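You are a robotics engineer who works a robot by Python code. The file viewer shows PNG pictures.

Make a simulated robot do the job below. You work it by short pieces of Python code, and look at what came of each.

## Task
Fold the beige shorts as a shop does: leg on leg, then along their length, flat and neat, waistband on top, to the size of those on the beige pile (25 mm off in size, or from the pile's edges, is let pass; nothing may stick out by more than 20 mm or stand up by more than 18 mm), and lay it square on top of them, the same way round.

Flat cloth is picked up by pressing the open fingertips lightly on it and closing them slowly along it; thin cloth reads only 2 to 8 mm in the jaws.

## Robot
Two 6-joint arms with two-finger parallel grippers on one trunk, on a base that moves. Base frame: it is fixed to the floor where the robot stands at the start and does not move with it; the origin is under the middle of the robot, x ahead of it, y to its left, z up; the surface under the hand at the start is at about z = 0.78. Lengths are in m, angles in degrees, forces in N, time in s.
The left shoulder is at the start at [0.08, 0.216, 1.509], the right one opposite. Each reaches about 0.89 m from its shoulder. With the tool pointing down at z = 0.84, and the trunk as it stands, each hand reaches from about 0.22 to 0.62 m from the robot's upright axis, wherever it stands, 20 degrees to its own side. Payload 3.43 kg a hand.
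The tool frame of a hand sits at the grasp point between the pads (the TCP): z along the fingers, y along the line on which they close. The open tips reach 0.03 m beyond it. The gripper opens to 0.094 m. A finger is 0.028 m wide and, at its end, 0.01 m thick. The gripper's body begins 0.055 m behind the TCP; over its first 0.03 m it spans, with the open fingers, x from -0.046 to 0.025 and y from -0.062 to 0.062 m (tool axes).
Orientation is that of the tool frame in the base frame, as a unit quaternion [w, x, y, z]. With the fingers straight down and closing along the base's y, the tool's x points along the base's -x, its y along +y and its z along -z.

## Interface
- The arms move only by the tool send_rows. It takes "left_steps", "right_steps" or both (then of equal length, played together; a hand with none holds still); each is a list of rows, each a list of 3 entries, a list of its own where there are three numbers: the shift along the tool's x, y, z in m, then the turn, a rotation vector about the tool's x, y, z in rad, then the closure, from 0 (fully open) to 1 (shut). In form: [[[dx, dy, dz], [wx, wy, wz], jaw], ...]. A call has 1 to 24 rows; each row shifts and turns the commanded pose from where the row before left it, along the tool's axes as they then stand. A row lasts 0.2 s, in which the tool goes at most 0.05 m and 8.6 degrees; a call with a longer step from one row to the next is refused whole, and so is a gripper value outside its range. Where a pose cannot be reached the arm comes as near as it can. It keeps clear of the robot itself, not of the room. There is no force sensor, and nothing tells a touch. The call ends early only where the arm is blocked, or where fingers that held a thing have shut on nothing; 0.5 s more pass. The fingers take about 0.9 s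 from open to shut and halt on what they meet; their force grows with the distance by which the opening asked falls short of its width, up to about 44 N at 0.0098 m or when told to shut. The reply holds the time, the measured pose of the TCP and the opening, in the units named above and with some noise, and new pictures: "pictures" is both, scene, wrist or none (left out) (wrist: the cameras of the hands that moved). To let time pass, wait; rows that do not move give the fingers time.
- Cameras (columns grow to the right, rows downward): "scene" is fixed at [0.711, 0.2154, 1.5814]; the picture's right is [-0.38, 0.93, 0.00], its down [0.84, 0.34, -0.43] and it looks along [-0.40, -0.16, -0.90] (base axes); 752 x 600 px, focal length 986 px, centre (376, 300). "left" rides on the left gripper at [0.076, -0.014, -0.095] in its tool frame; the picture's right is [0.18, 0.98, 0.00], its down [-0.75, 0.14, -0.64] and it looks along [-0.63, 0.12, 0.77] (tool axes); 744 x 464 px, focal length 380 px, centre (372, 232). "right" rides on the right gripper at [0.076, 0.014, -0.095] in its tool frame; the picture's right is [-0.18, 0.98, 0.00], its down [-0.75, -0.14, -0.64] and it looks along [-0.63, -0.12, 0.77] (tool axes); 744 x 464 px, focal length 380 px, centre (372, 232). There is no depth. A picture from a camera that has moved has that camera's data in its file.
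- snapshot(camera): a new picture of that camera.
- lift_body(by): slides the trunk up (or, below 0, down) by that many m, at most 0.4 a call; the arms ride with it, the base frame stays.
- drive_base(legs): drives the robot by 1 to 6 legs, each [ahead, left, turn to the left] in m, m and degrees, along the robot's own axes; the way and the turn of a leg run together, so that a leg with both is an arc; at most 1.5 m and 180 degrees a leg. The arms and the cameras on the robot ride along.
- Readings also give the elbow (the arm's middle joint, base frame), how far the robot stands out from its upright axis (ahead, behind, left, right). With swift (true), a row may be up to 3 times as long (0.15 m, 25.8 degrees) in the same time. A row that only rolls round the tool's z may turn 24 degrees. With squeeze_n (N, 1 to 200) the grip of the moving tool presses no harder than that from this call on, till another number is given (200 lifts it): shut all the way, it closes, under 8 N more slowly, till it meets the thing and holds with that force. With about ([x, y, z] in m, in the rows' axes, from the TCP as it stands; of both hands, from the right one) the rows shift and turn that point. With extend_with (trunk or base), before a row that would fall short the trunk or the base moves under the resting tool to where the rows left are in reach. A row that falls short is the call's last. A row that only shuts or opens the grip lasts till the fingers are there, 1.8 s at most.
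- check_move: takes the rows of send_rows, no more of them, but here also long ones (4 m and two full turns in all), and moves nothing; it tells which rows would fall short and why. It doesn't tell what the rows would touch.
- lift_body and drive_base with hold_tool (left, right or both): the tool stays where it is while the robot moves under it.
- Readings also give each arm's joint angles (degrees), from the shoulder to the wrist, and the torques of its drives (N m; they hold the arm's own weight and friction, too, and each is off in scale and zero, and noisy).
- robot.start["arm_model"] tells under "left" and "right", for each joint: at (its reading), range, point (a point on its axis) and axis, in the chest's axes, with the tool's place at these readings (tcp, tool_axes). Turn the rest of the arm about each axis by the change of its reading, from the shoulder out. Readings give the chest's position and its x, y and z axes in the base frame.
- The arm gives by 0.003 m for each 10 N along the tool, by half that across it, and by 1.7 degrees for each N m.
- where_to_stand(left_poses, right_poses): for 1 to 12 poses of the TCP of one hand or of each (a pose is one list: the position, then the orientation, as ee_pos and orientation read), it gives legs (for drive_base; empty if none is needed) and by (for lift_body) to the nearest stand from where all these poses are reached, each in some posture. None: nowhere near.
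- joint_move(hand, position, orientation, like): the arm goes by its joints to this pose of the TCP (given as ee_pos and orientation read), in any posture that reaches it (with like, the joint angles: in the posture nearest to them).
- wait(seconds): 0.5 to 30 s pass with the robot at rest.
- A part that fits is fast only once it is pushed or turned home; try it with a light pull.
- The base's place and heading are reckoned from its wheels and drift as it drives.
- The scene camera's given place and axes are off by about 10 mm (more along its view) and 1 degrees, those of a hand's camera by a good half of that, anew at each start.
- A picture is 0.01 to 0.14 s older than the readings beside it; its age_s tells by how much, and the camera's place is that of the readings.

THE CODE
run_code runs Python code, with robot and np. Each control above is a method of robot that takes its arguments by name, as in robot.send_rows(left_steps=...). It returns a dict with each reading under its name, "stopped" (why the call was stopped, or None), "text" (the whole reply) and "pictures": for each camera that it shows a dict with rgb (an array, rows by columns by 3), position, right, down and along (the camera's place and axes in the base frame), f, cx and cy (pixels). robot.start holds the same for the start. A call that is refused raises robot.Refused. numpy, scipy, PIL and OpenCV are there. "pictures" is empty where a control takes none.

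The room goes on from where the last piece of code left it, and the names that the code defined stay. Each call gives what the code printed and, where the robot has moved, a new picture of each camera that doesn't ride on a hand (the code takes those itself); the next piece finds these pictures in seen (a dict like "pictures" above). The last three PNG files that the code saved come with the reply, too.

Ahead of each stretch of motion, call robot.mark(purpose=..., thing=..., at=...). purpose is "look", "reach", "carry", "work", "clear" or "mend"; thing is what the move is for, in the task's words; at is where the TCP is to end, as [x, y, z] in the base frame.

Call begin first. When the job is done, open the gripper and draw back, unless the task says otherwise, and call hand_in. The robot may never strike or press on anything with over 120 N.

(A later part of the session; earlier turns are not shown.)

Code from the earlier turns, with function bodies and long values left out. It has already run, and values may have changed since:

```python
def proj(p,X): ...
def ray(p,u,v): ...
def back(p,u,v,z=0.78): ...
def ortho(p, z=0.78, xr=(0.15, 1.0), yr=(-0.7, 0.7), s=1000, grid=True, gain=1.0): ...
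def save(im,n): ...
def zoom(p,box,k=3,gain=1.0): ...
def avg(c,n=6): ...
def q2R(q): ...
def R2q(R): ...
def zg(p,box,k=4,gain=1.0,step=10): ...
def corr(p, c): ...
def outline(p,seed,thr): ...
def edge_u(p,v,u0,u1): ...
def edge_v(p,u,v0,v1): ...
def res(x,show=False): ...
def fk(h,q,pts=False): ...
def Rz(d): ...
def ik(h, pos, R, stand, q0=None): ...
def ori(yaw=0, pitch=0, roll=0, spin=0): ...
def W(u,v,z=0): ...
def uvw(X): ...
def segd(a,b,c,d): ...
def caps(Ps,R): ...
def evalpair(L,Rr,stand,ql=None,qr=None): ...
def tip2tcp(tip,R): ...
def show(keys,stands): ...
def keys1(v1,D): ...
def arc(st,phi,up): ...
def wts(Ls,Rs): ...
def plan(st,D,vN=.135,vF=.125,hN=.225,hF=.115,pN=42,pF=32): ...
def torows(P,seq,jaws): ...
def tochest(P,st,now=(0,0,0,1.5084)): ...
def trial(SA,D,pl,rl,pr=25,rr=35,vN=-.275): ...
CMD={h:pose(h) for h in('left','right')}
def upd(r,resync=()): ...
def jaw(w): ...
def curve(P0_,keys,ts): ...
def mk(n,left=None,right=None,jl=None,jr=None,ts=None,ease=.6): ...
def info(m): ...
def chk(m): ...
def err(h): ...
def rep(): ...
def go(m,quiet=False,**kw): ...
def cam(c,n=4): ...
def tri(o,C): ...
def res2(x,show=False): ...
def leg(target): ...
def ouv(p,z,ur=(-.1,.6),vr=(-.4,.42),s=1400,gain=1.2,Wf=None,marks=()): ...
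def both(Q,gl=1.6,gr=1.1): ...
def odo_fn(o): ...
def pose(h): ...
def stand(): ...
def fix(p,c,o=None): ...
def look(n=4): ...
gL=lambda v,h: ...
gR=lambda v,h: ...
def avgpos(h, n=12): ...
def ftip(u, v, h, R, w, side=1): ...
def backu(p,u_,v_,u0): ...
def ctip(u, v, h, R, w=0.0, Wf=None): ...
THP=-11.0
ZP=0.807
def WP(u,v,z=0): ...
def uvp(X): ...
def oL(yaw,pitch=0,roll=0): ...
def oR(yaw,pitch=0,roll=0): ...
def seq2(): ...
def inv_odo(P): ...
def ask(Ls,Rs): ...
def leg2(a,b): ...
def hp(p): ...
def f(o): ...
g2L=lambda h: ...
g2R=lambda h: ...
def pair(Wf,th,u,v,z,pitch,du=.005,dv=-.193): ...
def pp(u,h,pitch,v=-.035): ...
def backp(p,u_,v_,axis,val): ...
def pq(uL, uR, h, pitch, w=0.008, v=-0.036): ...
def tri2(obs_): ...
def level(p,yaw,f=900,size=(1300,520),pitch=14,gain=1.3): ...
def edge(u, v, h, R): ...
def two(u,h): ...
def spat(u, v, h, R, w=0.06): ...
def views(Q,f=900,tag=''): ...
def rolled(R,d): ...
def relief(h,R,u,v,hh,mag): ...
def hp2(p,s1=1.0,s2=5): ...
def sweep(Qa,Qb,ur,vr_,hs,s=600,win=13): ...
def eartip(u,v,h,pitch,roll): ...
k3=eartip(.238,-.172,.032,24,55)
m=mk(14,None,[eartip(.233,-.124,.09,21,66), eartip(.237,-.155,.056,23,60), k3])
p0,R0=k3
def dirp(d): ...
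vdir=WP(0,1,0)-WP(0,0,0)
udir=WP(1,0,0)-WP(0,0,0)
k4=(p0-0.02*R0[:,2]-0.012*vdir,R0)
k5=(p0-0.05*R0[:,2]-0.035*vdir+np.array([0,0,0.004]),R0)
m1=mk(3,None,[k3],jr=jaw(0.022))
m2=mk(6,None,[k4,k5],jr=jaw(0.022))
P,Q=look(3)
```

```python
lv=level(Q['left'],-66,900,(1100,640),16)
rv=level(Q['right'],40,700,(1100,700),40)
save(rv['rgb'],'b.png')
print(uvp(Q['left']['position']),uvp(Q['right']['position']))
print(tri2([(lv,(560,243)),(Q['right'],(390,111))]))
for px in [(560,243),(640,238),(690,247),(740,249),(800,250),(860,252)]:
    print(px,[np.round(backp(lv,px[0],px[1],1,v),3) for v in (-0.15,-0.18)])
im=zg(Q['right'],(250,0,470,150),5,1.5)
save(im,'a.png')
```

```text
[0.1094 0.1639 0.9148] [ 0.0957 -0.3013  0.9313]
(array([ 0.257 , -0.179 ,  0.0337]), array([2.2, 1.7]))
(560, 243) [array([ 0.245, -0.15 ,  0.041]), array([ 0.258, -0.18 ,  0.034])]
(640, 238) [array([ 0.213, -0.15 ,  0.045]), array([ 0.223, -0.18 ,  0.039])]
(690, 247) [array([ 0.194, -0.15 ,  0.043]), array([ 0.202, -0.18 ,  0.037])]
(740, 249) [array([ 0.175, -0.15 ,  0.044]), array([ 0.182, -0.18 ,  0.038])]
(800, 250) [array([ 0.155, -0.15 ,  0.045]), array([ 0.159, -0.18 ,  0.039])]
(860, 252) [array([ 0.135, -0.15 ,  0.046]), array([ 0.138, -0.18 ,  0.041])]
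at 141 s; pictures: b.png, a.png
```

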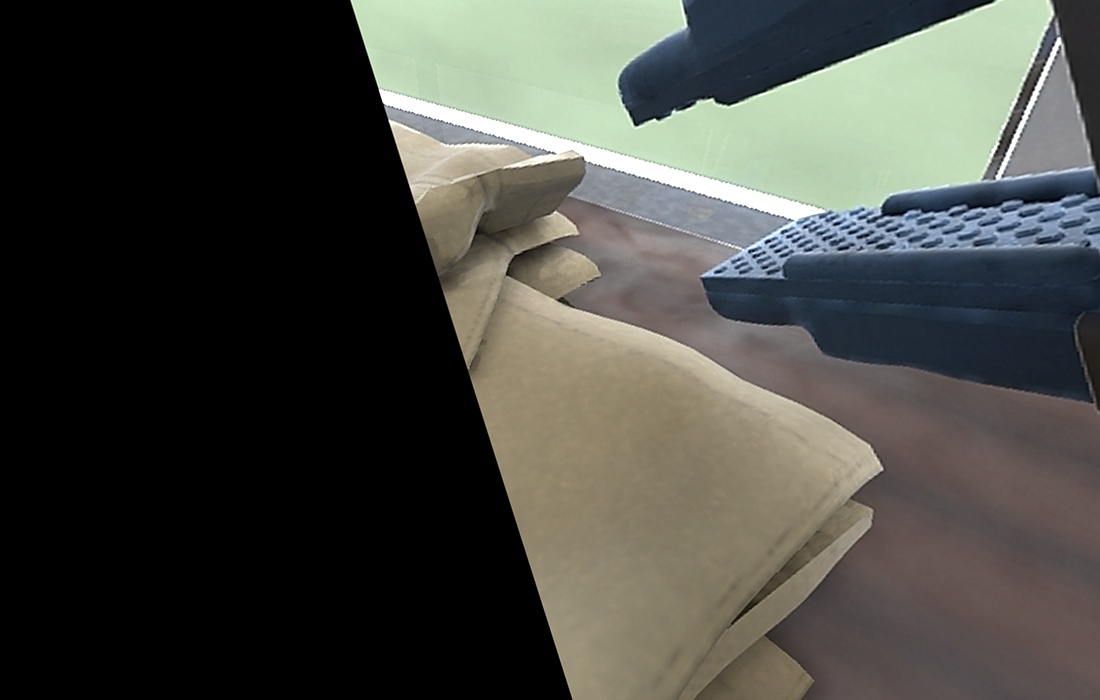

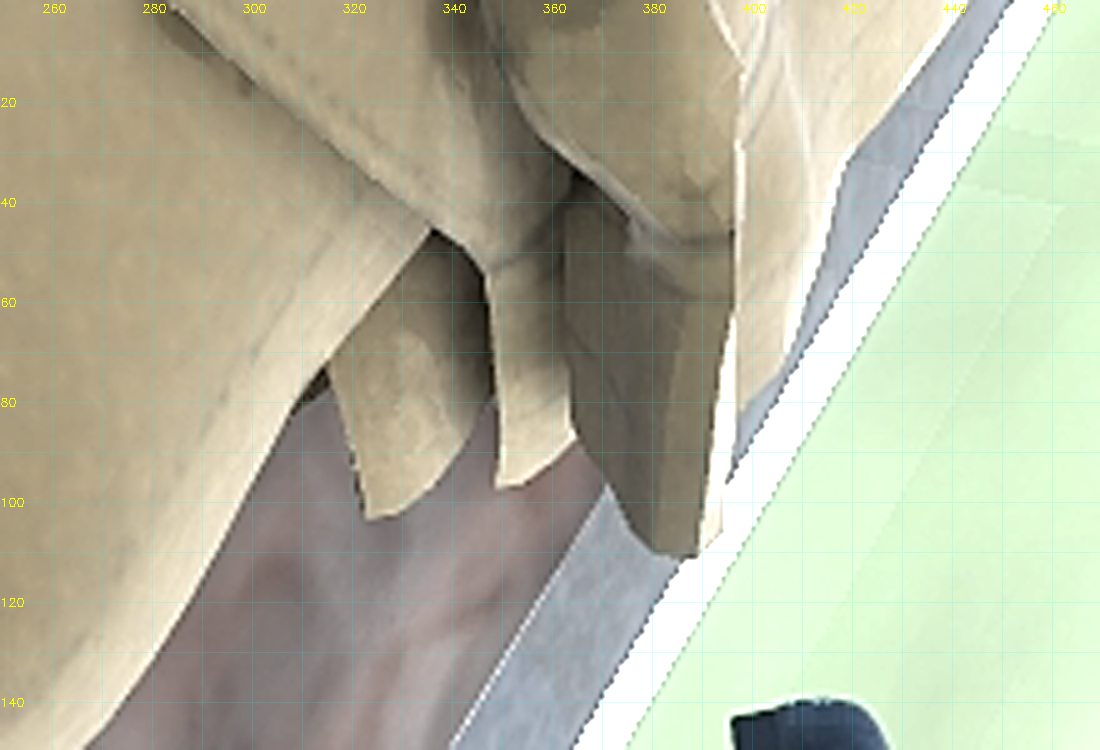

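```python
print(tri2([(lv,(636,238)),(Q['right'],(397,50))]))
for px in [(397,13),(392,2)]:
    for vv in np.arange(-0.19,-0.14,0.01):
        X=backp(Q['right'],px[0],px[1],1,vv)
        Xw=WP(X[0],X[1],ZP+X[2])
        d=Xw-lv['position']; z=d@lv['along']
        print(px,np.round(X,3),round(lv['cx']+lv['f']*(d@lv['right'])/z),round(lv['cy']+lv['f']*(d@lv['down'])/z))
lv2=level(Q['left'],-80,1800,(1300,600),13,1.3)
save(lv2['rgb'],'a.png')
save(P['left']['rgb'],'b.png')
```

```text
(array([ 0.2211, -0.1727,  0.0394]), array([3.2, 2.8]))
(397, 13) [ 0.187 -0.19   0.052] 734 209
(397, 13) [ 0.195 -0.18   0.046] 707 227
(397, 13) [ 0.204 -0.17   0.039] 678 247
(397, 13) [ 0.212 -0.16   0.033] 650 266
(397, 13) [ 0.22  -0.15   0.026] 620 286
(392, 2) [ 0.183 -0.19   0.05 ] 744 213
(392, 2) [ 0.191 -0.18   0.044] 717 232
(392, 2) [ 0.199 -0.17   0.037] 690 252
(392, 2) [ 0.207 -0.16   0.031] 662 272
(392, 2) [ 0.215 -0.15   0.024] 633 293
at 141 s; pictures: a.png, b.png
```

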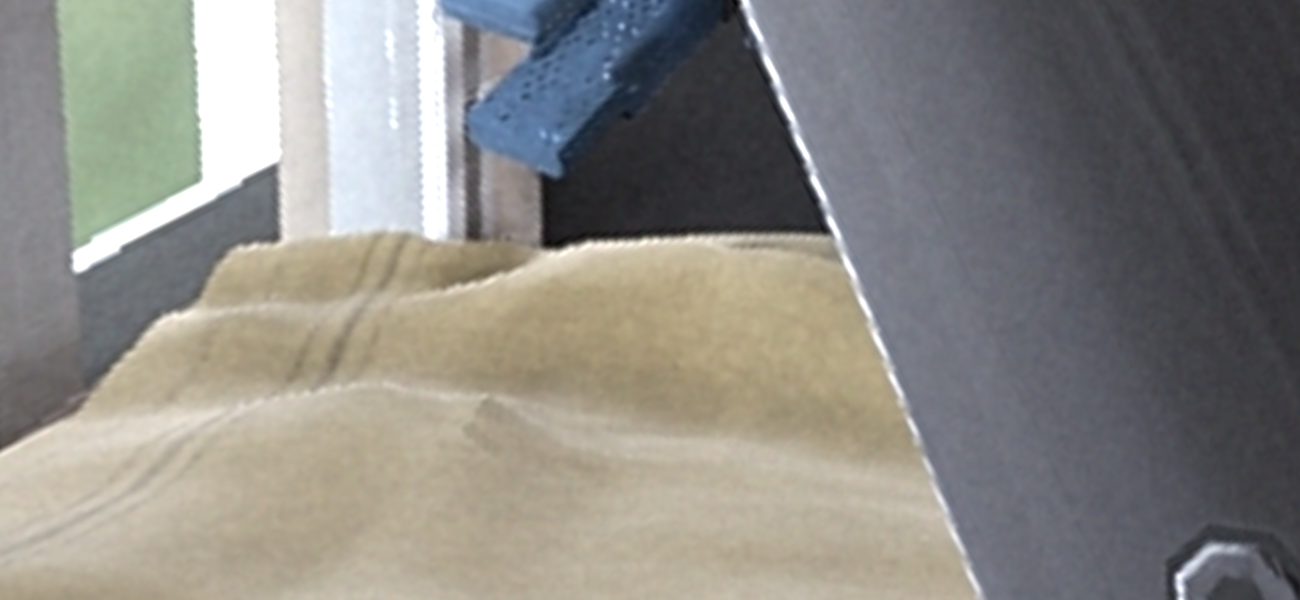

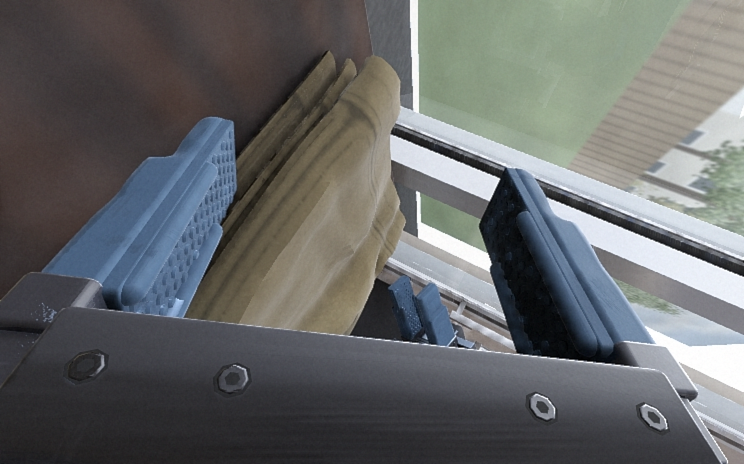

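```python
k6=eartip(.125,-.225,.065,24,55)
robot.mark(purpose="reach",thing="raised right edge of the folded beige shorts",at=[float(x) for x in k6[0]])
m=mk(6,None,[k6],jr=jaw(0.004))
if chk(m): go(m)
P,Q=look(3)
save(P['right']['rgb'],'b.png')
rv=level(Q['right'],35,600,(1200,700),28)
save(rv['rgb'],'a.png')
print(uvp(Q['left']['position']),uvp(Q['right']['position']))
```

```text
right 6 max step 0.0227 13.2
every row is in reach
Traceback (most recent call last):
  File "code83", line 4, in <module>
    if chk(m): go(m)
               ~~^^^
  File "code16", line 35, in go
    r=robot.send_rows(**{h+'_steps':m[h][0] for h in m},**kw); upd(r)
Refused: row 2 steps farther than a row can; nothing moved
at 141 s; pictures: scene
```

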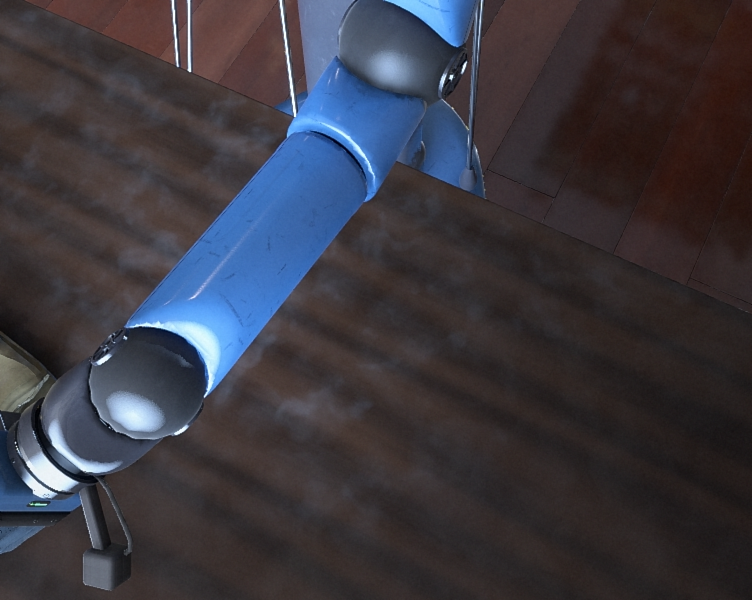

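```python
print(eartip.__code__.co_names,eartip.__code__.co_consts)
import dis
print(k6[1].round(3)); print(k3[1].round(3))
print(CMD['right'])
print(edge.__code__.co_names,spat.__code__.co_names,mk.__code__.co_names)
```

```text
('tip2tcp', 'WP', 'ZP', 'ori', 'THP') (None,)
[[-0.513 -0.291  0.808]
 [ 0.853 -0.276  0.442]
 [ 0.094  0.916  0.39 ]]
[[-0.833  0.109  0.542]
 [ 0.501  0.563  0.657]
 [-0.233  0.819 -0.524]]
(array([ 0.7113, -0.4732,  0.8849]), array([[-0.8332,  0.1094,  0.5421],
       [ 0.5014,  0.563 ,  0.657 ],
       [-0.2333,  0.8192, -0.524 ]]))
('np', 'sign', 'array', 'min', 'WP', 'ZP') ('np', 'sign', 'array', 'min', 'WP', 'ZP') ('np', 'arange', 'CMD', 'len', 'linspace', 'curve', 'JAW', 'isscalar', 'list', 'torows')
at 141 s; pictures: none, as the robot has not moved
```

```python
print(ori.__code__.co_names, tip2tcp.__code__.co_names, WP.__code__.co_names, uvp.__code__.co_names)
R0=np.diag([-1.,1,-1])
t=eartip(.238,-.172,.032,24,55); print(np.abs(t[0]-k3[0]).max(),np.abs(t[1]-k3[1]).max())
import types
mine={'p0','px','vv','X','Xw','d','z','lv','lv2','rv','im','m1','m2','k3','k4','k5','k6','vdir','udir','fn','t','m','R0'}
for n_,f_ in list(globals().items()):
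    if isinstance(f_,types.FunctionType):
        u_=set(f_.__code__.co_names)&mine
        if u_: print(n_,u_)
```

```text
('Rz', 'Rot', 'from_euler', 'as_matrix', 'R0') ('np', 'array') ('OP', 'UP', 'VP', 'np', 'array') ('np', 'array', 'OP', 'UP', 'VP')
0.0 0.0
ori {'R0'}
at 141 s; pictures: none, as the robot has not moved
```

```python
k6=eartip(.125,-.225,.065,24,55)
robot.mark(purpose="reach",thing="raised right edge of the folded beige shorts",at=[float(x) for x in k6[0]])
m=mk(6,None,[k6],jr=jaw(0.004))
if chk(m): go(m)
P,Q=look(3)
save(P['right']['rgb'],'b.png')
rv=level(Q['right'],35,600,(1200,700),28)
save(rv['rgb'],'a.png')
print(uvp(Q['left']['position']),uvp(Q['right']['position']))
```

```text
right 6 max step 0.02 0.0
every row is in reach
t 142.9 stand [ 0.0526 -0.1582 -3.9551  1.3336]
left tip uvz [ 0.4292 -0.2862  0.8692] err mm [0.4 0.4 0.8] deg [ 0.1 -0.1  0.1] w 0.0938 q [-5.9, 13.5, 0.0, 81.3, 40.7, -44.4, -137.5] tq [-0.08, 14.82, -1.4, 7.5, 0.19, 0.74, -0.02]
right tip uvz [ 0.3559 -0.5495  0.8723] err mm [ 0.  -0.1  0.4] deg [-0.2 -0.1 -0.1] w 0.011 q [21.7, 13.6, 0.0, 84.1, 56.4, -82.3, -2.1] tq [0.62, 13.69, 0.05, 6.37, 1.07, 0.17, 0.15]
[0.1093 0.164  0.9148] [ 0.0039 -0.2811  0.9345]
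at 143 s; pictures: scene, b.png, a.png
```

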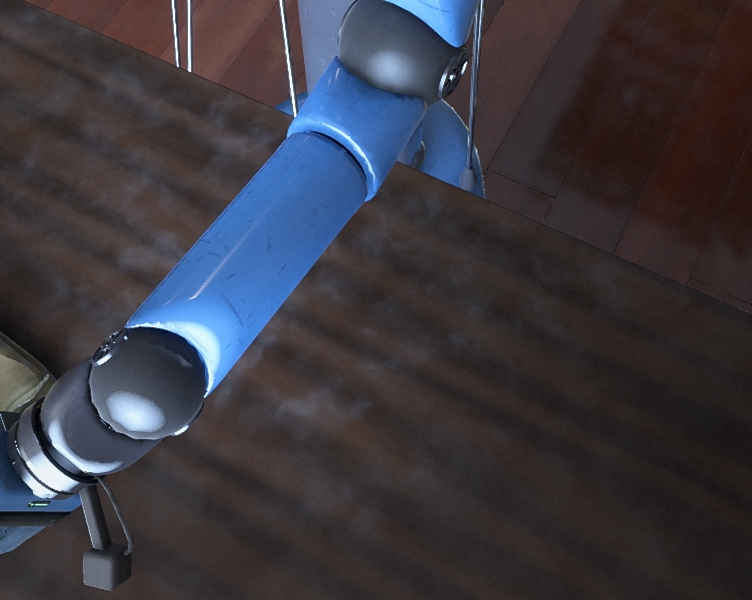

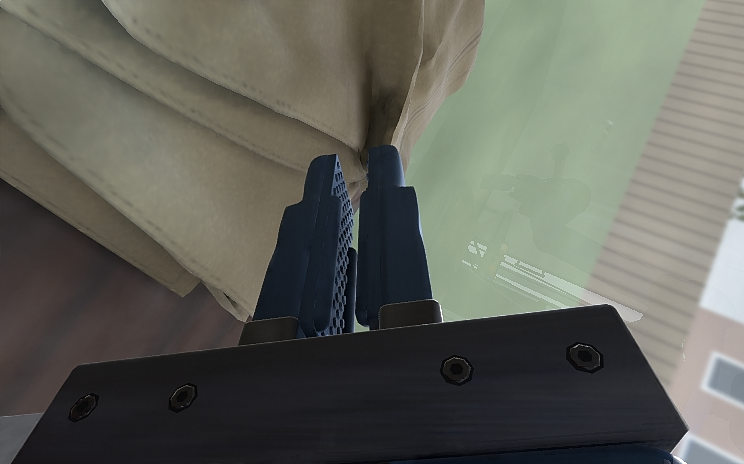

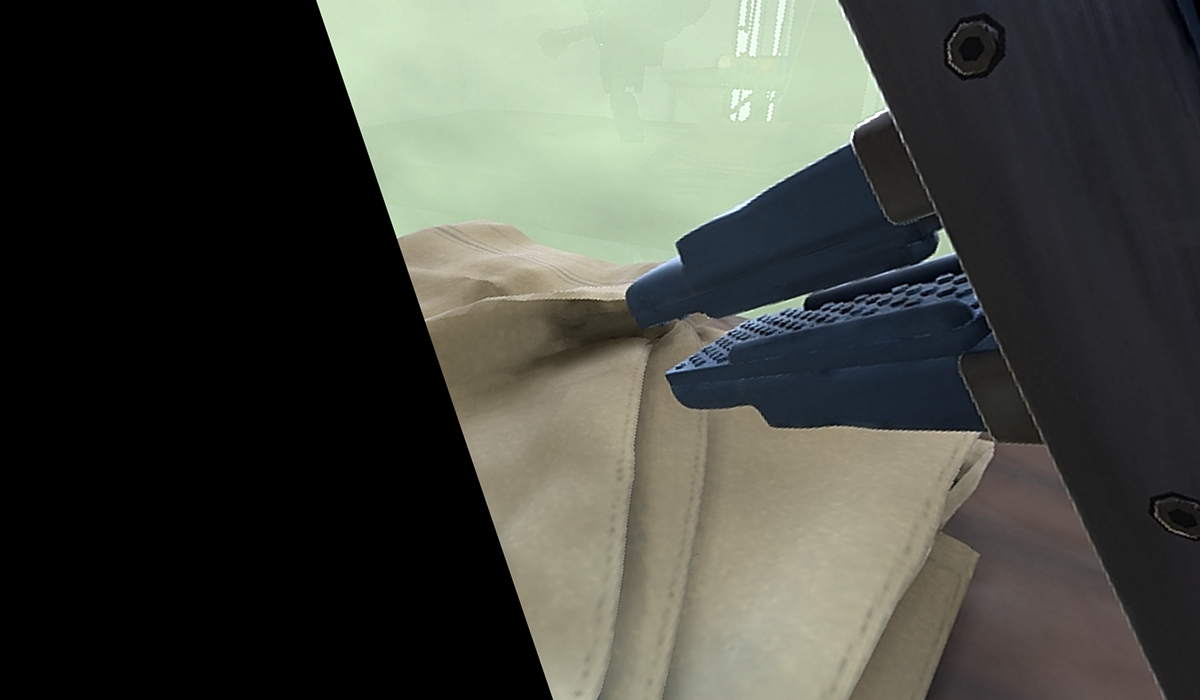

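```python
lv=level(Q['left'],-78,1200,(1300,600),14,1.3)
save(lv['rgb'],'a.png')
save(zg(Q['right'],(300,0,500,200),5,1.5),'b.png')
def prj(cam,Xp):
    dd=WP(Xp[0],Xp[1],ZP+Xp[2])-cam['position']; zz=dd@cam['along']
    return (round(cam['cx']+cam['f']*(dd@cam['right'])/zz),round(cam['cy']+cam['f']*(dd@cam['down'])/zz))
for px in [(422,3),(422,35),(415,70),(405,105),(394,135)]:
    print(px,[(tuple(np.round(backp(Q['right'],px[0],px[1],2,hh)[:2],3).tolist()),hh,prj(lv,backp(Q['right'],px[0],px[1],2,hh))) for hh in (0.035,0.04,0.045,0.05)])
```

```text
(422, 3) [((1.229, 1.315), 0.035, (3100, -1664)), ((1.222, 1.306), 0.04, (3106, -1669)), ((1.215, 1.297), 0.045, (3113, -1675)), ((1.209, 1.288), 0.05, (3119, -1680))]
(422, 35) [((1.393, 1.297), 0.035, (3617, -1803)), ((1.386, 1.288), 0.04, (3626, -1810)), ((1.378, 1.279), 0.045, (3635, -1816)), ((1.37, 1.27), 0.05, (3644, -1823))]
(415, 70) [((1.539, 1.197), 0.035, (4691, -2271)), ((1.53, 1.188), 0.04, (4707, -2282)), ((1.521, 1.18), 0.045, (4723, -2292)), ((1.513, 1.172), 0.05, (4740, -2303))]
(405, 105) [((1.668, 1.055), 0.035, (7093, -3415)), ((1.659, 1.048), 0.04, (7134, -3439)), ((1.65, 1.04), 0.045, (7176, -3463)), ((1.64, 1.033), 0.05, (7219, -3488))]
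(394, 135) [((1.76, 0.903), 0.035, (14335, -7016)), ((1.751, 0.896), 0.04, (14525, -7116)), ((1.741, 0.889), 0.045, (14723, -7221)), ((1.731, 0.883), 0.05, (14929, -7331))]
at 143 s; pictures: a.png, b.png
```

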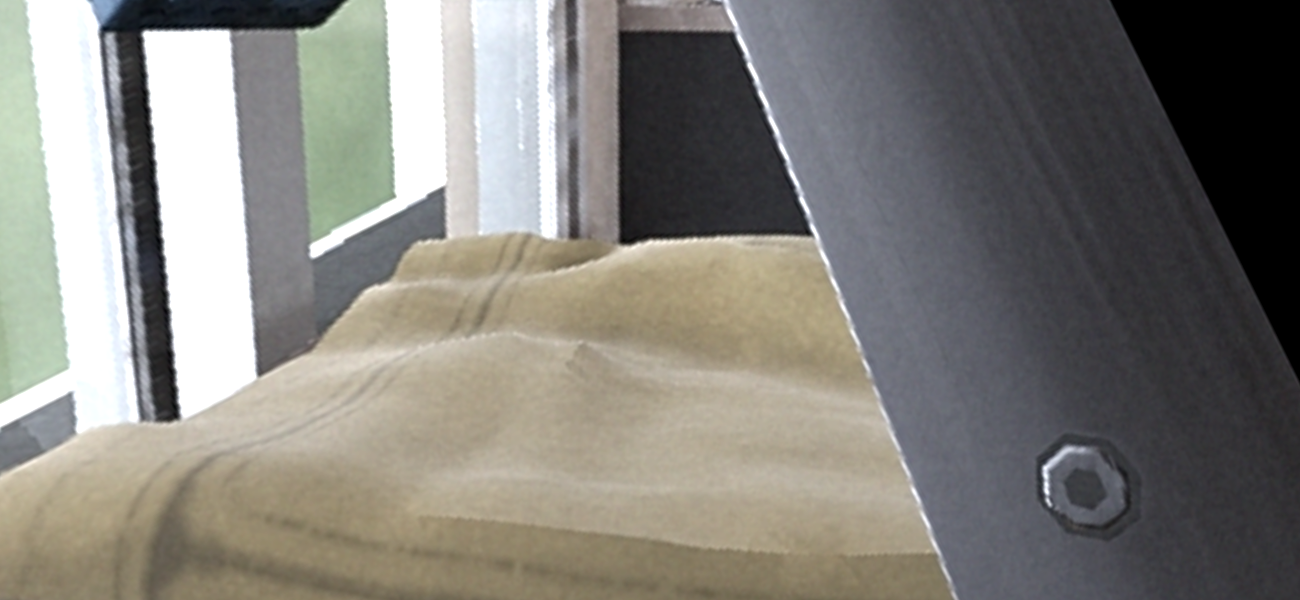

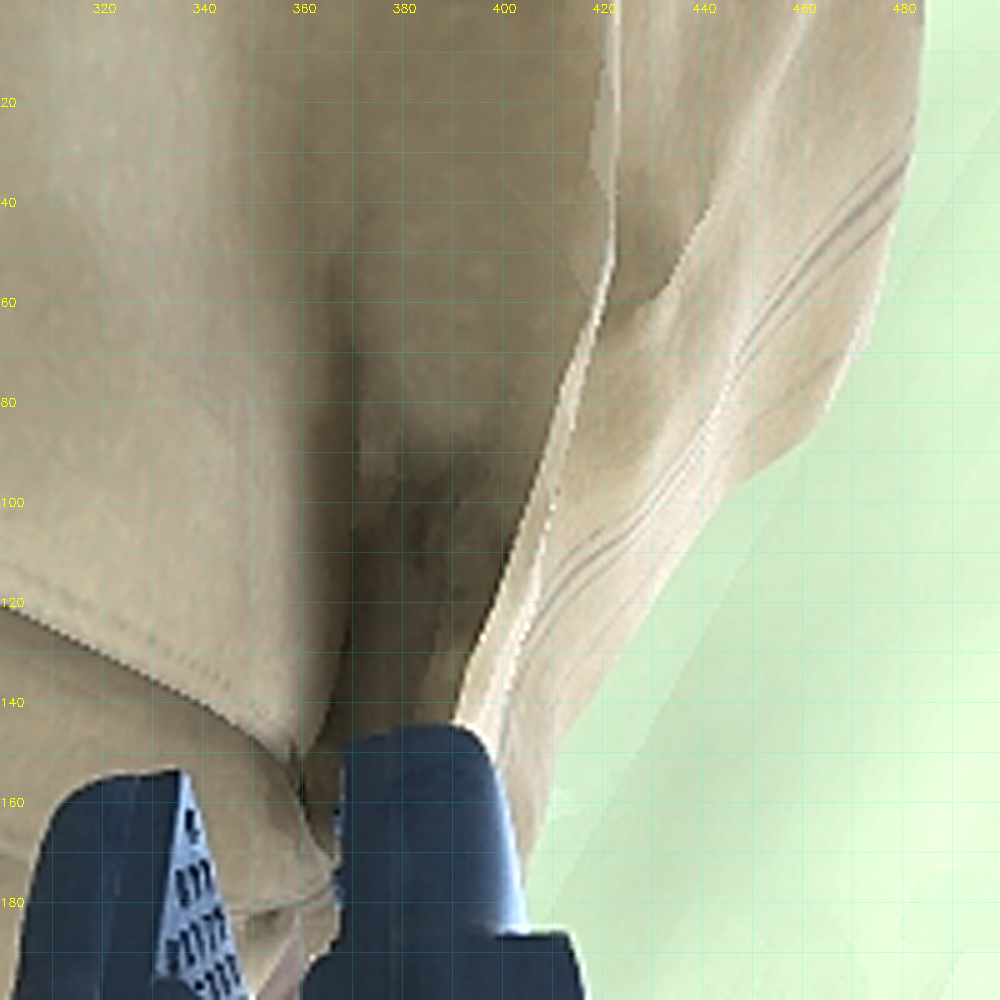

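```python
for px in [(422,3),(422,35),(415,70),(405,105),(394,135)]:
    out=[]
    for hh in (0.035,0.04,0.045,0.05):
        Xp=backp(Q['right'],px[0],px[1],2,ZP+hh)
        out.append((np.round(Xp,3).tolist(),prj(lv,Xp)))
    print(px,out)
for px in [(260,100),(300,120),(358,150),(200,70),(130,35)]:
    print('seam',px,[np.round(backp(Q['right'],px[0],px[1],2,ZP+hh),3).tolist() for hh in (0.015,0.02)])
for px in [(358,150),(370,100),(365,50),(355,10)]:
    print('foot',px,[np.round(backp(Q['right'],px[0],px[1],2,ZP+hh),3).tolist() for hh in (0.015,0.02)])
```

```text
(422, 3) [([0.13, -0.117, 0.035], (809, 313)), ([0.123, -0.126, 0.04], (841, 286)), ([0.116, -0.135, 0.045], (871, 260)), ([0.109, -0.144, 0.05], (900, 235))]
(422, 35) [([0.147, -0.119, 0.035], (741, 307)), ([0.139, -0.128, 0.04], (777, 281)), ([0.131, -0.136, 0.045], (811, 256)), ([0.124, -0.145, 0.05], (845, 231))]
(415, 70) [([0.162, -0.129, 0.035], (688, 295)), ([0.153, -0.137, 0.04], (726, 270)), ([0.145, -0.146, 0.045], (763, 247)), ([0.136, -0.154, 0.05], (799, 224))]
(405, 105) [([0.175, -0.144, 0.035], (649, 280)), ([0.166, -0.151, 0.04], (688, 257)), ([0.156, -0.159, 0.045], (726, 236)), ([0.147, -0.166, 0.05], (763, 214))]
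(394, 135) [([0.184, -0.159, 0.035], (628, 266)), ([0.175, -0.166, 0.04], (666, 245)), ([0.165, -0.173, 0.045], (704, 225)), ([0.155, -0.179, 0.05], (741, 206))]
seam (260, 100) [[0.109, -0.216, 0.015], [0.104, -0.219, 0.02]]
seam (300, 120) [[0.134, -0.203, 0.015], [0.129, -0.206, 0.02]]
seam (358, 150) [[0.193, -0.173, 0.015], [0.185, -0.177, 0.02]]
seam (200, 70) [[0.082, -0.23, 0.015], [0.079, -0.232, 0.02]]
seam (130, 35) [[0.061, -0.241, 0.015], [0.059, -0.242, 0.02]]
foot (358, 150) [[0.193, -0.173, 0.015], [0.185, -0.177, 0.02]]
foot (370, 100) [[0.172, -0.15, 0.015], [0.165, -0.156, 0.02]]
foot (365, 50) [[0.141, -0.145, 0.015], [0.135, -0.151, 0.02]]
foot (355, 10) [[0.118, -0.146, 0.015], [0.113, -0.152, 0.02]]
at 143 s; pictures: none, as the robot has not moved
```

```python
c6=Q['right']; c5=dict(c6); c5['position']=c6['position']+k5[0]-k6[0]
print(uvp(c5['position']))
def bp(cam,px,hs): return [np.round(backp(cam,px[0],px[1],2,ZP+hh),3).tolist() for hh in hs]
for nm,px in [('lower band corner',(350,97)),('lower band seam',(347,54)),('seam2',(285,0)),('pile band',(323,103)),('flap',(357,30)),('flap',(340,0)),('grey end',(378,48)),('contact',(363,40)),('contact',(365,85))]:
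    print(nm,px,bp(c5,px,(-0.012,0,0.01,0.02,0.03)))
for px in [(310,170),(200,125),(50,25)]: print('seam2 c6',bp(c6,px,(0.01,0.015)))
print(tri2([(c5,(357,30)),(c6,(358,150))]), tri2([(c5,(347,54)),(c6,(360,183))]))
save(zg(c6,(150,0,500,230),4,1.8),'a.png')
```

```text
[ 0.0965 -0.3006  0.9317]
lower band corner (350, 97) [[0.28, -0.161, -0.012], [0.264, -0.173, 0.0], [0.25, -0.183, 0.01], [0.237, -0.193, 0.02], [0.224, -0.204, 0.03]]
lower band seam (347, 54) [[0.252, -0.153, -0.012], [0.239, -0.166, 0.0], [0.227, -0.176, 0.01], [0.216, -0.187, 0.02], [0.205, -0.198, 0.03]]
seam2 (285, 0) [[0.199, -0.183, -0.012], [0.19, -0.194, 0.0], [0.182, -0.202, 0.01], [0.175, -0.211, 0.02], [0.167, -0.219, 0.03]]
pile band (323, 103) [[0.262, -0.184, -0.012], [0.248, -0.195, 0.0], [0.235, -0.203, 0.01], [0.223, -0.212, 0.02], [0.211, -0.22, 0.03]]
flap (357, 30) [[0.247, -0.138, -0.012], [0.233, -0.153, 0.0], [0.222, -0.165, 0.01], [0.211, -0.176, 0.02], [0.2, -0.188, 0.03]]
flap (340, 0) [[0.223, -0.147, -0.012], [0.211, -0.16, 0.0], [0.202, -0.172, 0.01], [0.193, -0.183, 0.02], [0.184, -0.194, 0.03]]
grey end (378, 48) [[0.273, -0.121, -0.012], [0.257, -0.137, 0.0], [0.244, -0.15, 0.01], [0.231, -0.163, 0.02], [0.219, -0.176, 0.03]]
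contact (363, 40) [[0.256, -0.135, -0.012], [0.242, -0.149, 0.0], [0.23, -0.162, 0.01], [0.219, -0.174, 0.02], [0.207, -0.186, 0.03]]
contact (365, 85) [[0.285, -0.143, -0.012], [0.269, -0.157, 0.0], [0.255, -0.168, 0.01], [0.241, -0.18, 0.02], [0.227, -0.191, 0.03]]
seam2 c6 [[0.171, -0.208, 0.01], [0.164, -0.211, 0.015]]
seam2 c6 [[0.1, -0.24, 0.01], [0.096, -0.242, 0.015]]
seam2 c6 [[0.051, -0.253, 0.01], [0.049, -0.254, 0.015]]
(array([ 0.2432, -0.143 , -0.0118]), array([4.8, 3.6])) (array([ 0.2247, -0.1788,  0.0126]), array([0.6, 0.4]))
at 143 s; pictures: a.png
```

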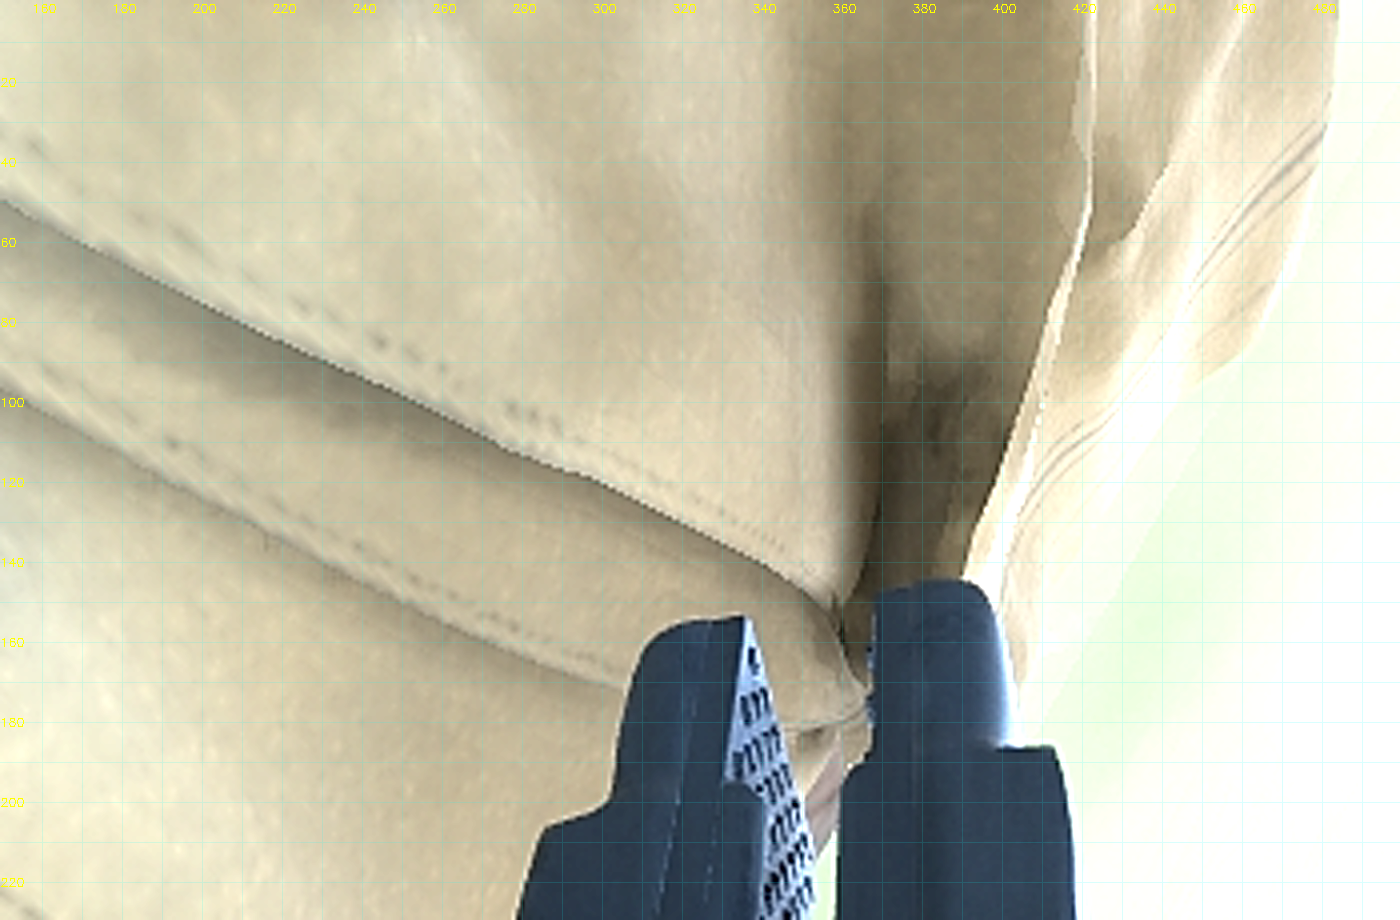

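```python
def Rside(psi,r):
    psi,r=np.radians(psi),np.radians(r)
    up=np.array([0,0,1.])
    zz=np.sin(r)*(np.sin(psi)*udir+np.cos(psi)*vdir)-np.cos(r)*up
    xx=-np.cos(psi)*udir+np.sin(psi)*vdir
    return np.stack([xx,np.cross(zz,xx),zz],1)
def touch(u,v,h,R): return (WP(u,v,ZP+h)-0.029*R[:,2]+0.009*R[:,1],R)
Rs=Rside(18,46)
print([dirp(Rs[:,i]).round(2) for i in range(3)])
ka=touch(.14,-.198,.040,Rs); kb=touch(.146,-.177,.0125,Rs)
robot.mark(purpose="mend",thing="pleat in the top half of the beige shorts",at=[float(x) for x in kb[0]])
m=mk(9,None,[ka,kb],jr=[1.0]*9)
if chk(m): go(m)
P,Q=look(3)
save(P['right']['rgb'],'b.png')
lv=level(Q['left'],-78,1200,(1300,600),14,1.3)
save(lv['rgb'],'a.png')
```

```text
[array([-0.95,  0.31,  0.  ]), array([0.21, 0.66, 0.72]), array([ 0.22,  0.68, -0.69])]
right 9 max step 0.0116 5.2
every row is in reach
t 145.2 stand [ 0.0526 -0.1582 -3.9551  1.3337]
left tip uvz [ 0.4291 -0.2863  0.8693] err mm [0.3 0.3 0.9] deg [ 0.1 -0.1  0.1] w 0.0938 q [-5.9, 13.5, 0.0, 81.3, 40.7, -44.4, -137.5] tq [-0.21, 14.95, -1.57, 7.63, 0.28, 0.72, -0.06]
right tip uvz [ 0.3843 -0.4974  0.8261] err mm [-0.4  0.1  0.8] deg [ 0.  -0.1  0.2] w 0.0 q [11.9, 23.2, 0.0, 68.9, 45.0, -82.1, 10.5] tq [-0.45, 14.87, -0.27, 5.86, 0.9, 0.09, 0.08]
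at 145 s; pictures: scene, b.png, a.png
```

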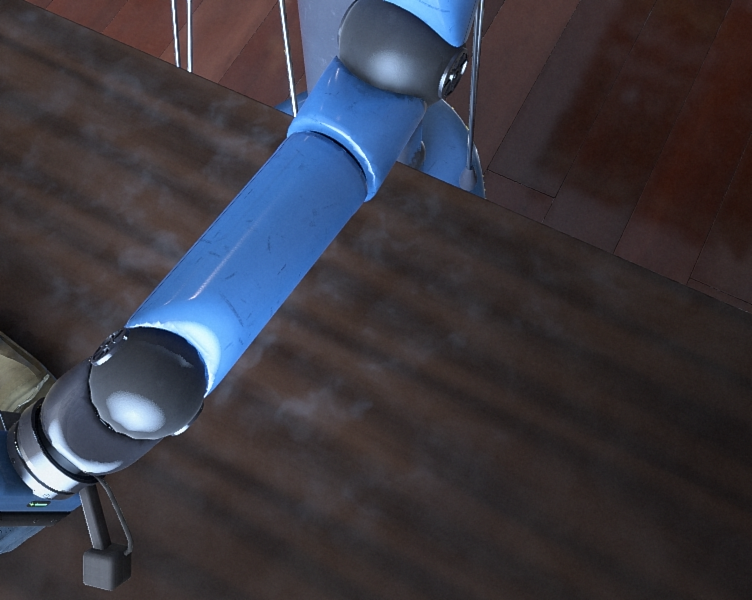

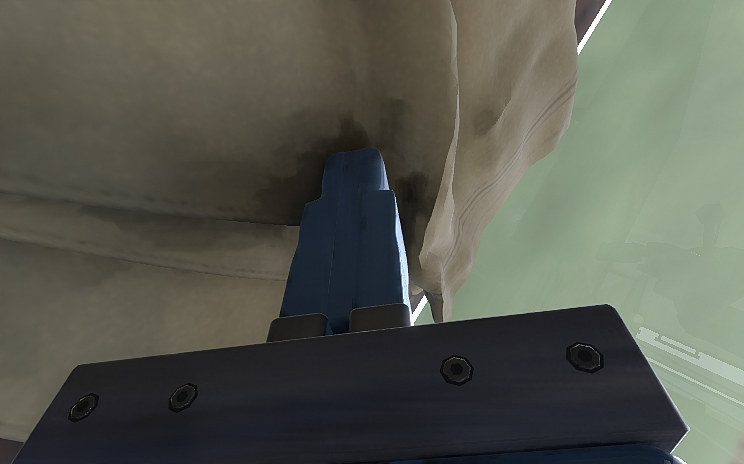

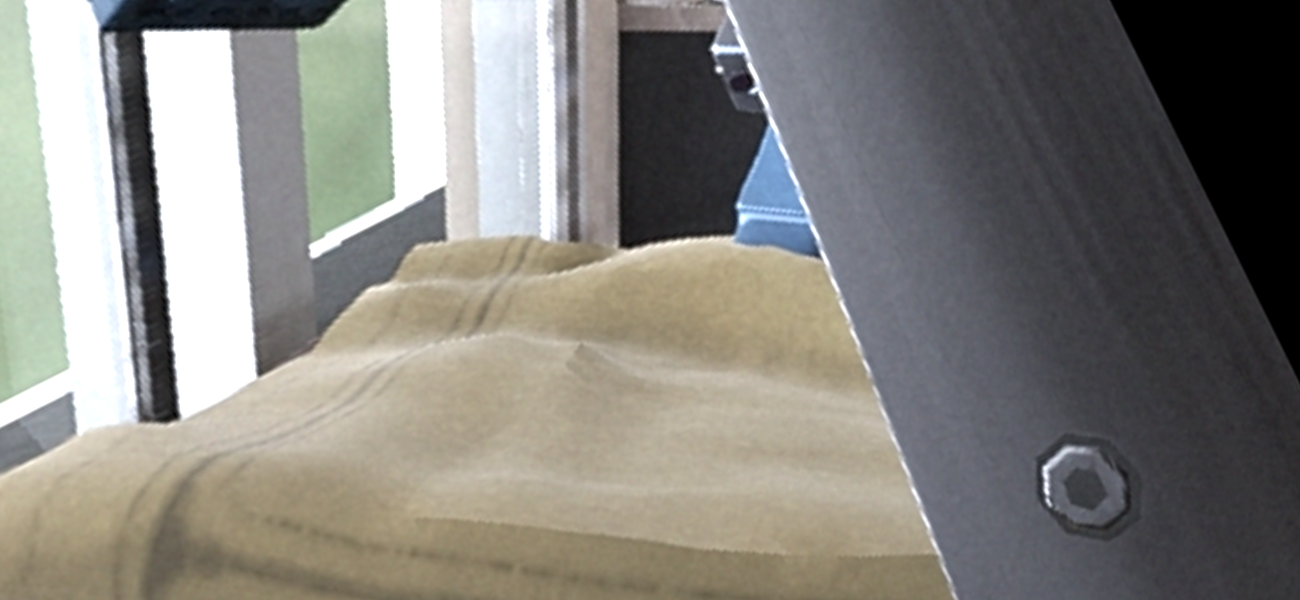

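```python
Qb=Q
kc=touch(.146,-.181,.0098,Rs); kd=touch(.148,-.203,.0092,Rs)
robot.mark(purpose="mend",thing="pleat in the top half of the beige shorts",at=[float(x) for x in kd[0]])
m=mk(8,None,[kc,kd],jr=[1.0]*8,ts=[0.25,1.0]) if False else mk(8,None,[kc,kd],jr=[1.0]*8)
if chk(m): go(m)
P,Q=look(3)
save(P['right']['rgb'],'b.png')
lv=level(Q['left'],-78,1200,(1300,600),14,1.3)
save(lv['rgb'],'a.png')
```

```text
right 8 max step 0.0067 0.0
every row is in reach
t 147.4 stand [ 0.0526 -0.1582 -3.9551  1.3336]
left tip uvz [ 0.4291 -0.286   0.8693] err mm [0.3 0.6 0.9] deg [ 0.1 -0.1  0.1] w 0.0938 q [-5.9, 13.5, 0.0, 81.3, 40.7, -44.4, -137.5] tq [-0.37, 14.96, -1.25, 7.63, 0.22, 0.76, -0.05]
right tip uvz [ 0.3833 -0.5233  0.823 ] err mm [-0.5  0.2  1. ] deg [0.2 0.  0.1] w 0.0 q [14.9, 24.2, 0.0, 66.7, 45.6, -83.5, 7.6] tq [1.12, 16.02, 0.02, 5.85, 0.39, 0.04, 0.1]
at 148 s; pictures: scene, b.png, a.png
```

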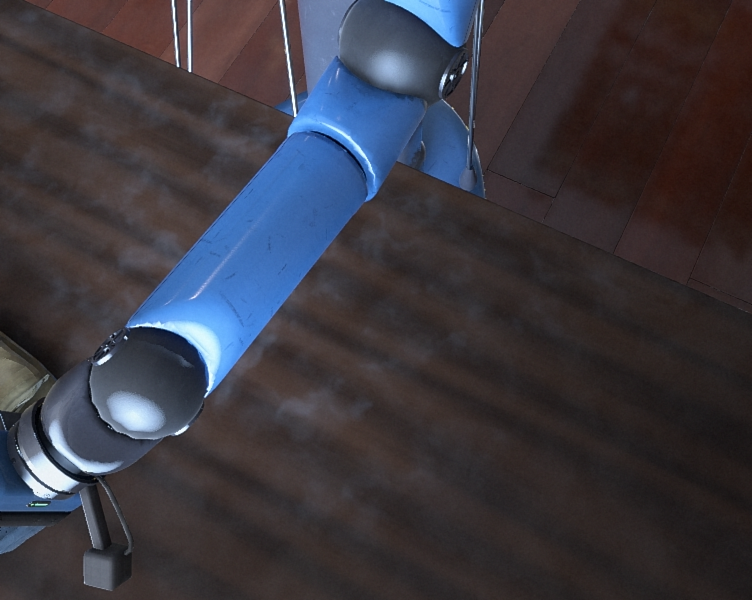

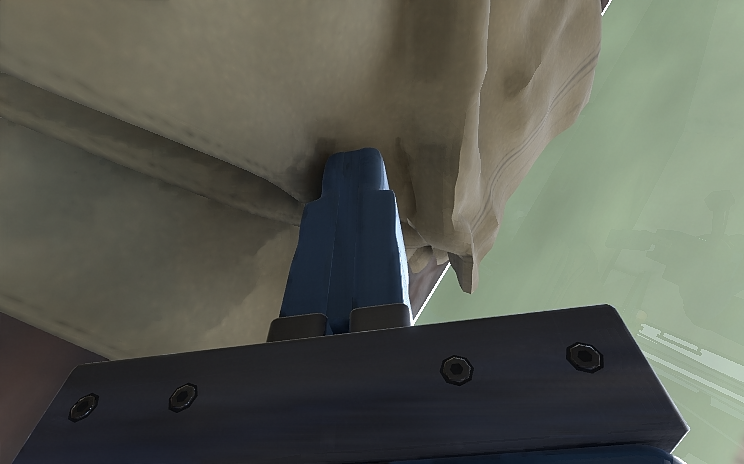

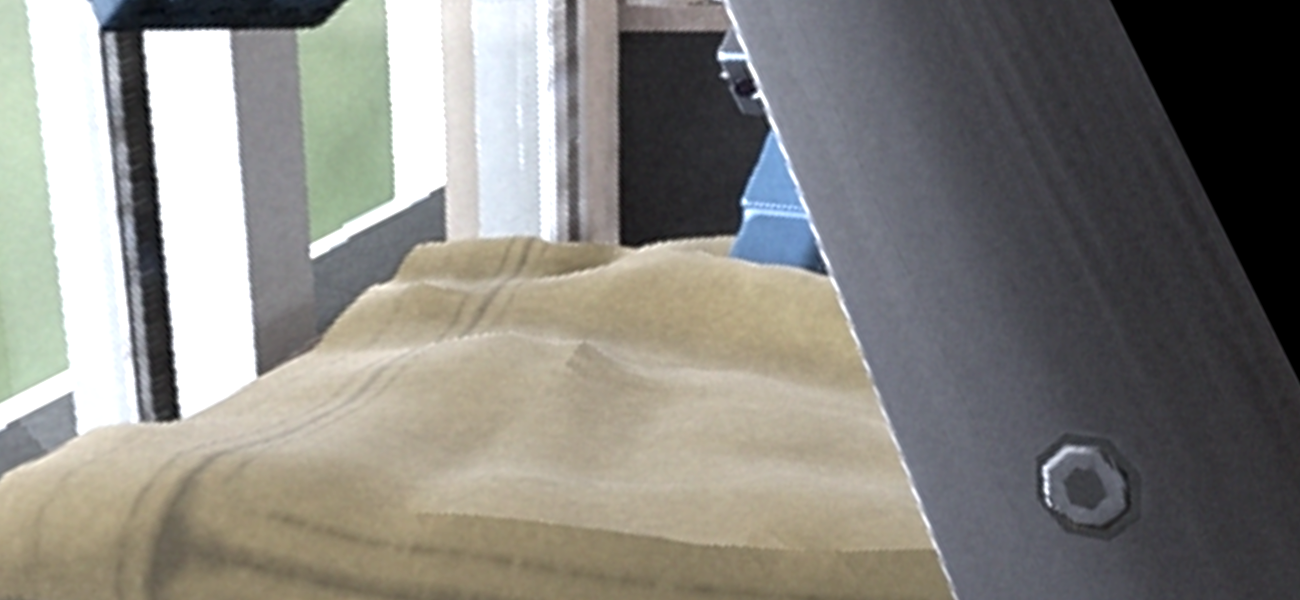

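```python
def crest(cam,pxs,lv,sil,hs=np.arange(0.02,0.056,0.0005)):
    sil=np.array(sil,float)
    for px in pxs:
        best=None
        for hh in hs:
            Xp=backp(cam,px[0],px[1],2,ZP+hh); a,b=prj(lv,Xp)
            e=abs(np.interp(a,sil[:,0],sil[:,1])-b)
            if best is None or e<best[0]: best=(e,np.round(Xp,3).tolist(),(a,b))
        print(px,best)
sil=[(480,284),(530,277),(580,268),(620,257),(660,248),(700,250),(740,260),(800,266),(830,274),(900,290)]
crest(Q['right'],[(490,20),(486,70),(480,110),(481,170),(478,205),(470,235)],lv,sil)
print(tri2([(lv,(530,237)),(Q['right'],(470,255))]),tri2([(lv,(415,244)),(Q['right'],(471,292))]))
for px in [(0,70),(150,130),(280,185)]: print('seam1',bp(Q['right'],px,(0.015,0.02)))
for px in [(0,117),(150,175),(290,225)]: print('seam2',bp(Q['right'],px,(0.01,0.015)))
for px in [(0,312),(110,360)]: print('seam3',bp(Q['right'],px,(0.0,0.005)))
save(zg(Q['right'],(330,80,560,320),4,1.8),'a.png')
```

```text
(490, 20) (np.float64(1.5142857142857338), [0.124, -0.135, 0.04], (841, 275))
(486, 70) (np.float64(0.0), [0.137, -0.143, 0.041], (790, 265))
(480, 110) (np.float64(0.39999999999997726), [0.15, -0.149, 0.04], (746, 261))
(481, 170) (np.float64(0.9000000000000057), [0.174, -0.158, 0.04], (662, 249))
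(478, 205) (np.float64(0.060000000000002274), [0.203, -0.157, 0.033], (563, 271))
(470, 235) (np.float64(0.660000000000025), [0.224, -0.164, 0.027], (499, 282))
(array([ 0.2184, -0.177 ,  0.0378]), array([3. , 1.9])) (array([ 0.2576, -0.1818,  0.0328]), array([3.7, 2.1]))
seam1 [[0.062, -0.245, 0.015], [0.061, -0.245, 0.02]]
seam1 [[0.086, -0.235, 0.015], [0.084, -0.236, 0.02]]
seam1 [[0.123, -0.22, 0.015], [0.119, -0.222, 0.02]]
seam2 [[0.068, -0.252, 0.01], [0.067, -0.252, 0.015]]
seam2 [[0.095, -0.243, 0.01], [0.093, -0.243, 0.015]]
seam2 [[0.141, -0.226, 0.01], [0.137, -0.227, 0.015]]
seam3 [[0.097, -0.29, 0.0], [0.095, -0.288, 0.005]]
seam3 [[0.13, -0.293, 0.0], [0.126, -0.291, 0.005]]
at 148 s; pictures: a.png
```

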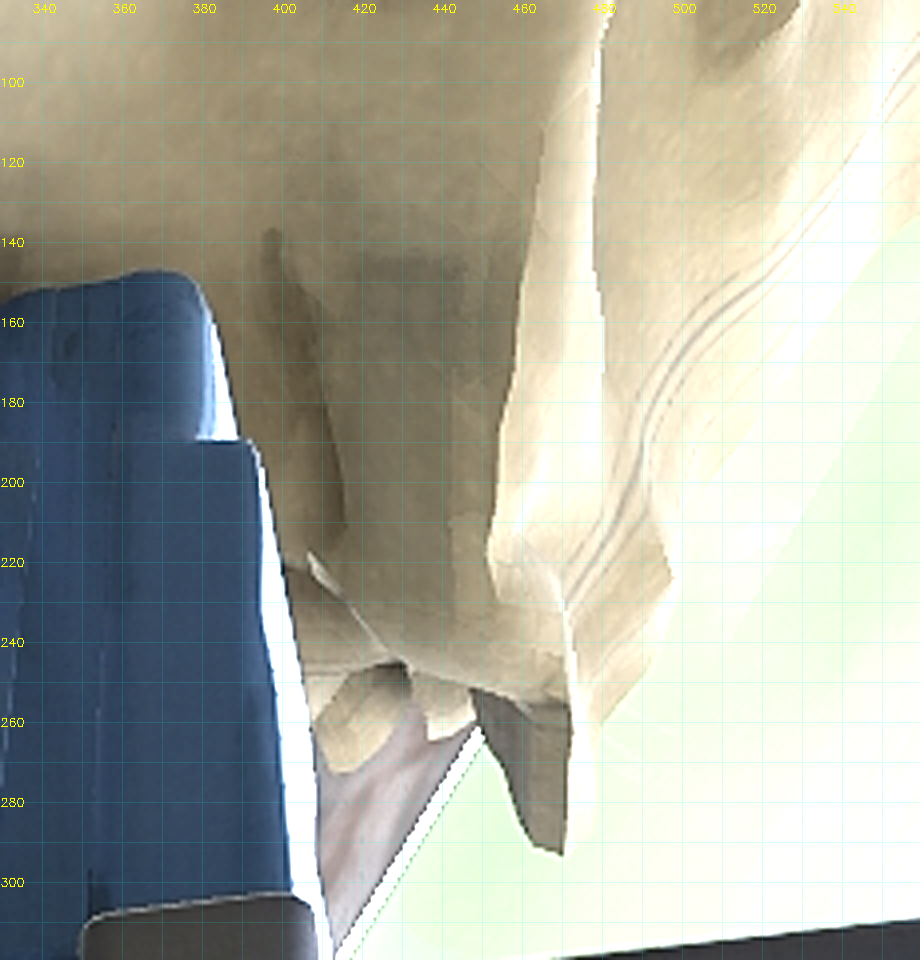

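```python
k_up=touch(.155,-.200,.026,Rs); k_ov=touch(.163,-.184,.025,Rs); k_dn=touch(.165,-.176,.0065,Rs)
ke=touch(.169,-.198,.0055,Rs)
robot.mark(purpose="mend",thing="pleat in the top half of the beige shorts",at=[float(x) for x in ke[0]])
m=mk(7,None,[k_up,k_ov,k_dn],jr=[1.0]*7)
if chk(m): go(m)
P1,Q1=look(2)
save(P1['right']['rgb'],'c.png')
save(level(Q1['left'],-78,1200,(1300,600),14,1.3)['rgb'],'a.png')
```

```text
right 7 max step 0.0116 0.0
every row is in reach
t 149.6 stand [ 0.0526 -0.1582 -3.9551  1.3337]
left tip uvz [ 0.4287 -0.2863  0.8695] err mm [-0.1  0.3  1.1] deg [ 0.1 -0.1  0.1] w 0.0938 q [-5.9, 13.5, 0.0, 81.3, 40.7, -44.4, -137.5] tq [-0.04, 14.71, -1.07, 7.34, 0.19, 0.78, -0.03]
right tip uvz [ 0.4034 -0.4988  0.8212] err mm [-0.4 -0.2  1.9] deg [ 0.  -0.1  0.3] w 0.0 q [11.7, 27.1, 0.0, 61.7, 45.5, -79.6, 8.3] tq [-0.44, 14.87, -0.05, 5.56, 0.6, 0.05, 0.14]
at 150 s; pictures: scene, c.png, a.png
```

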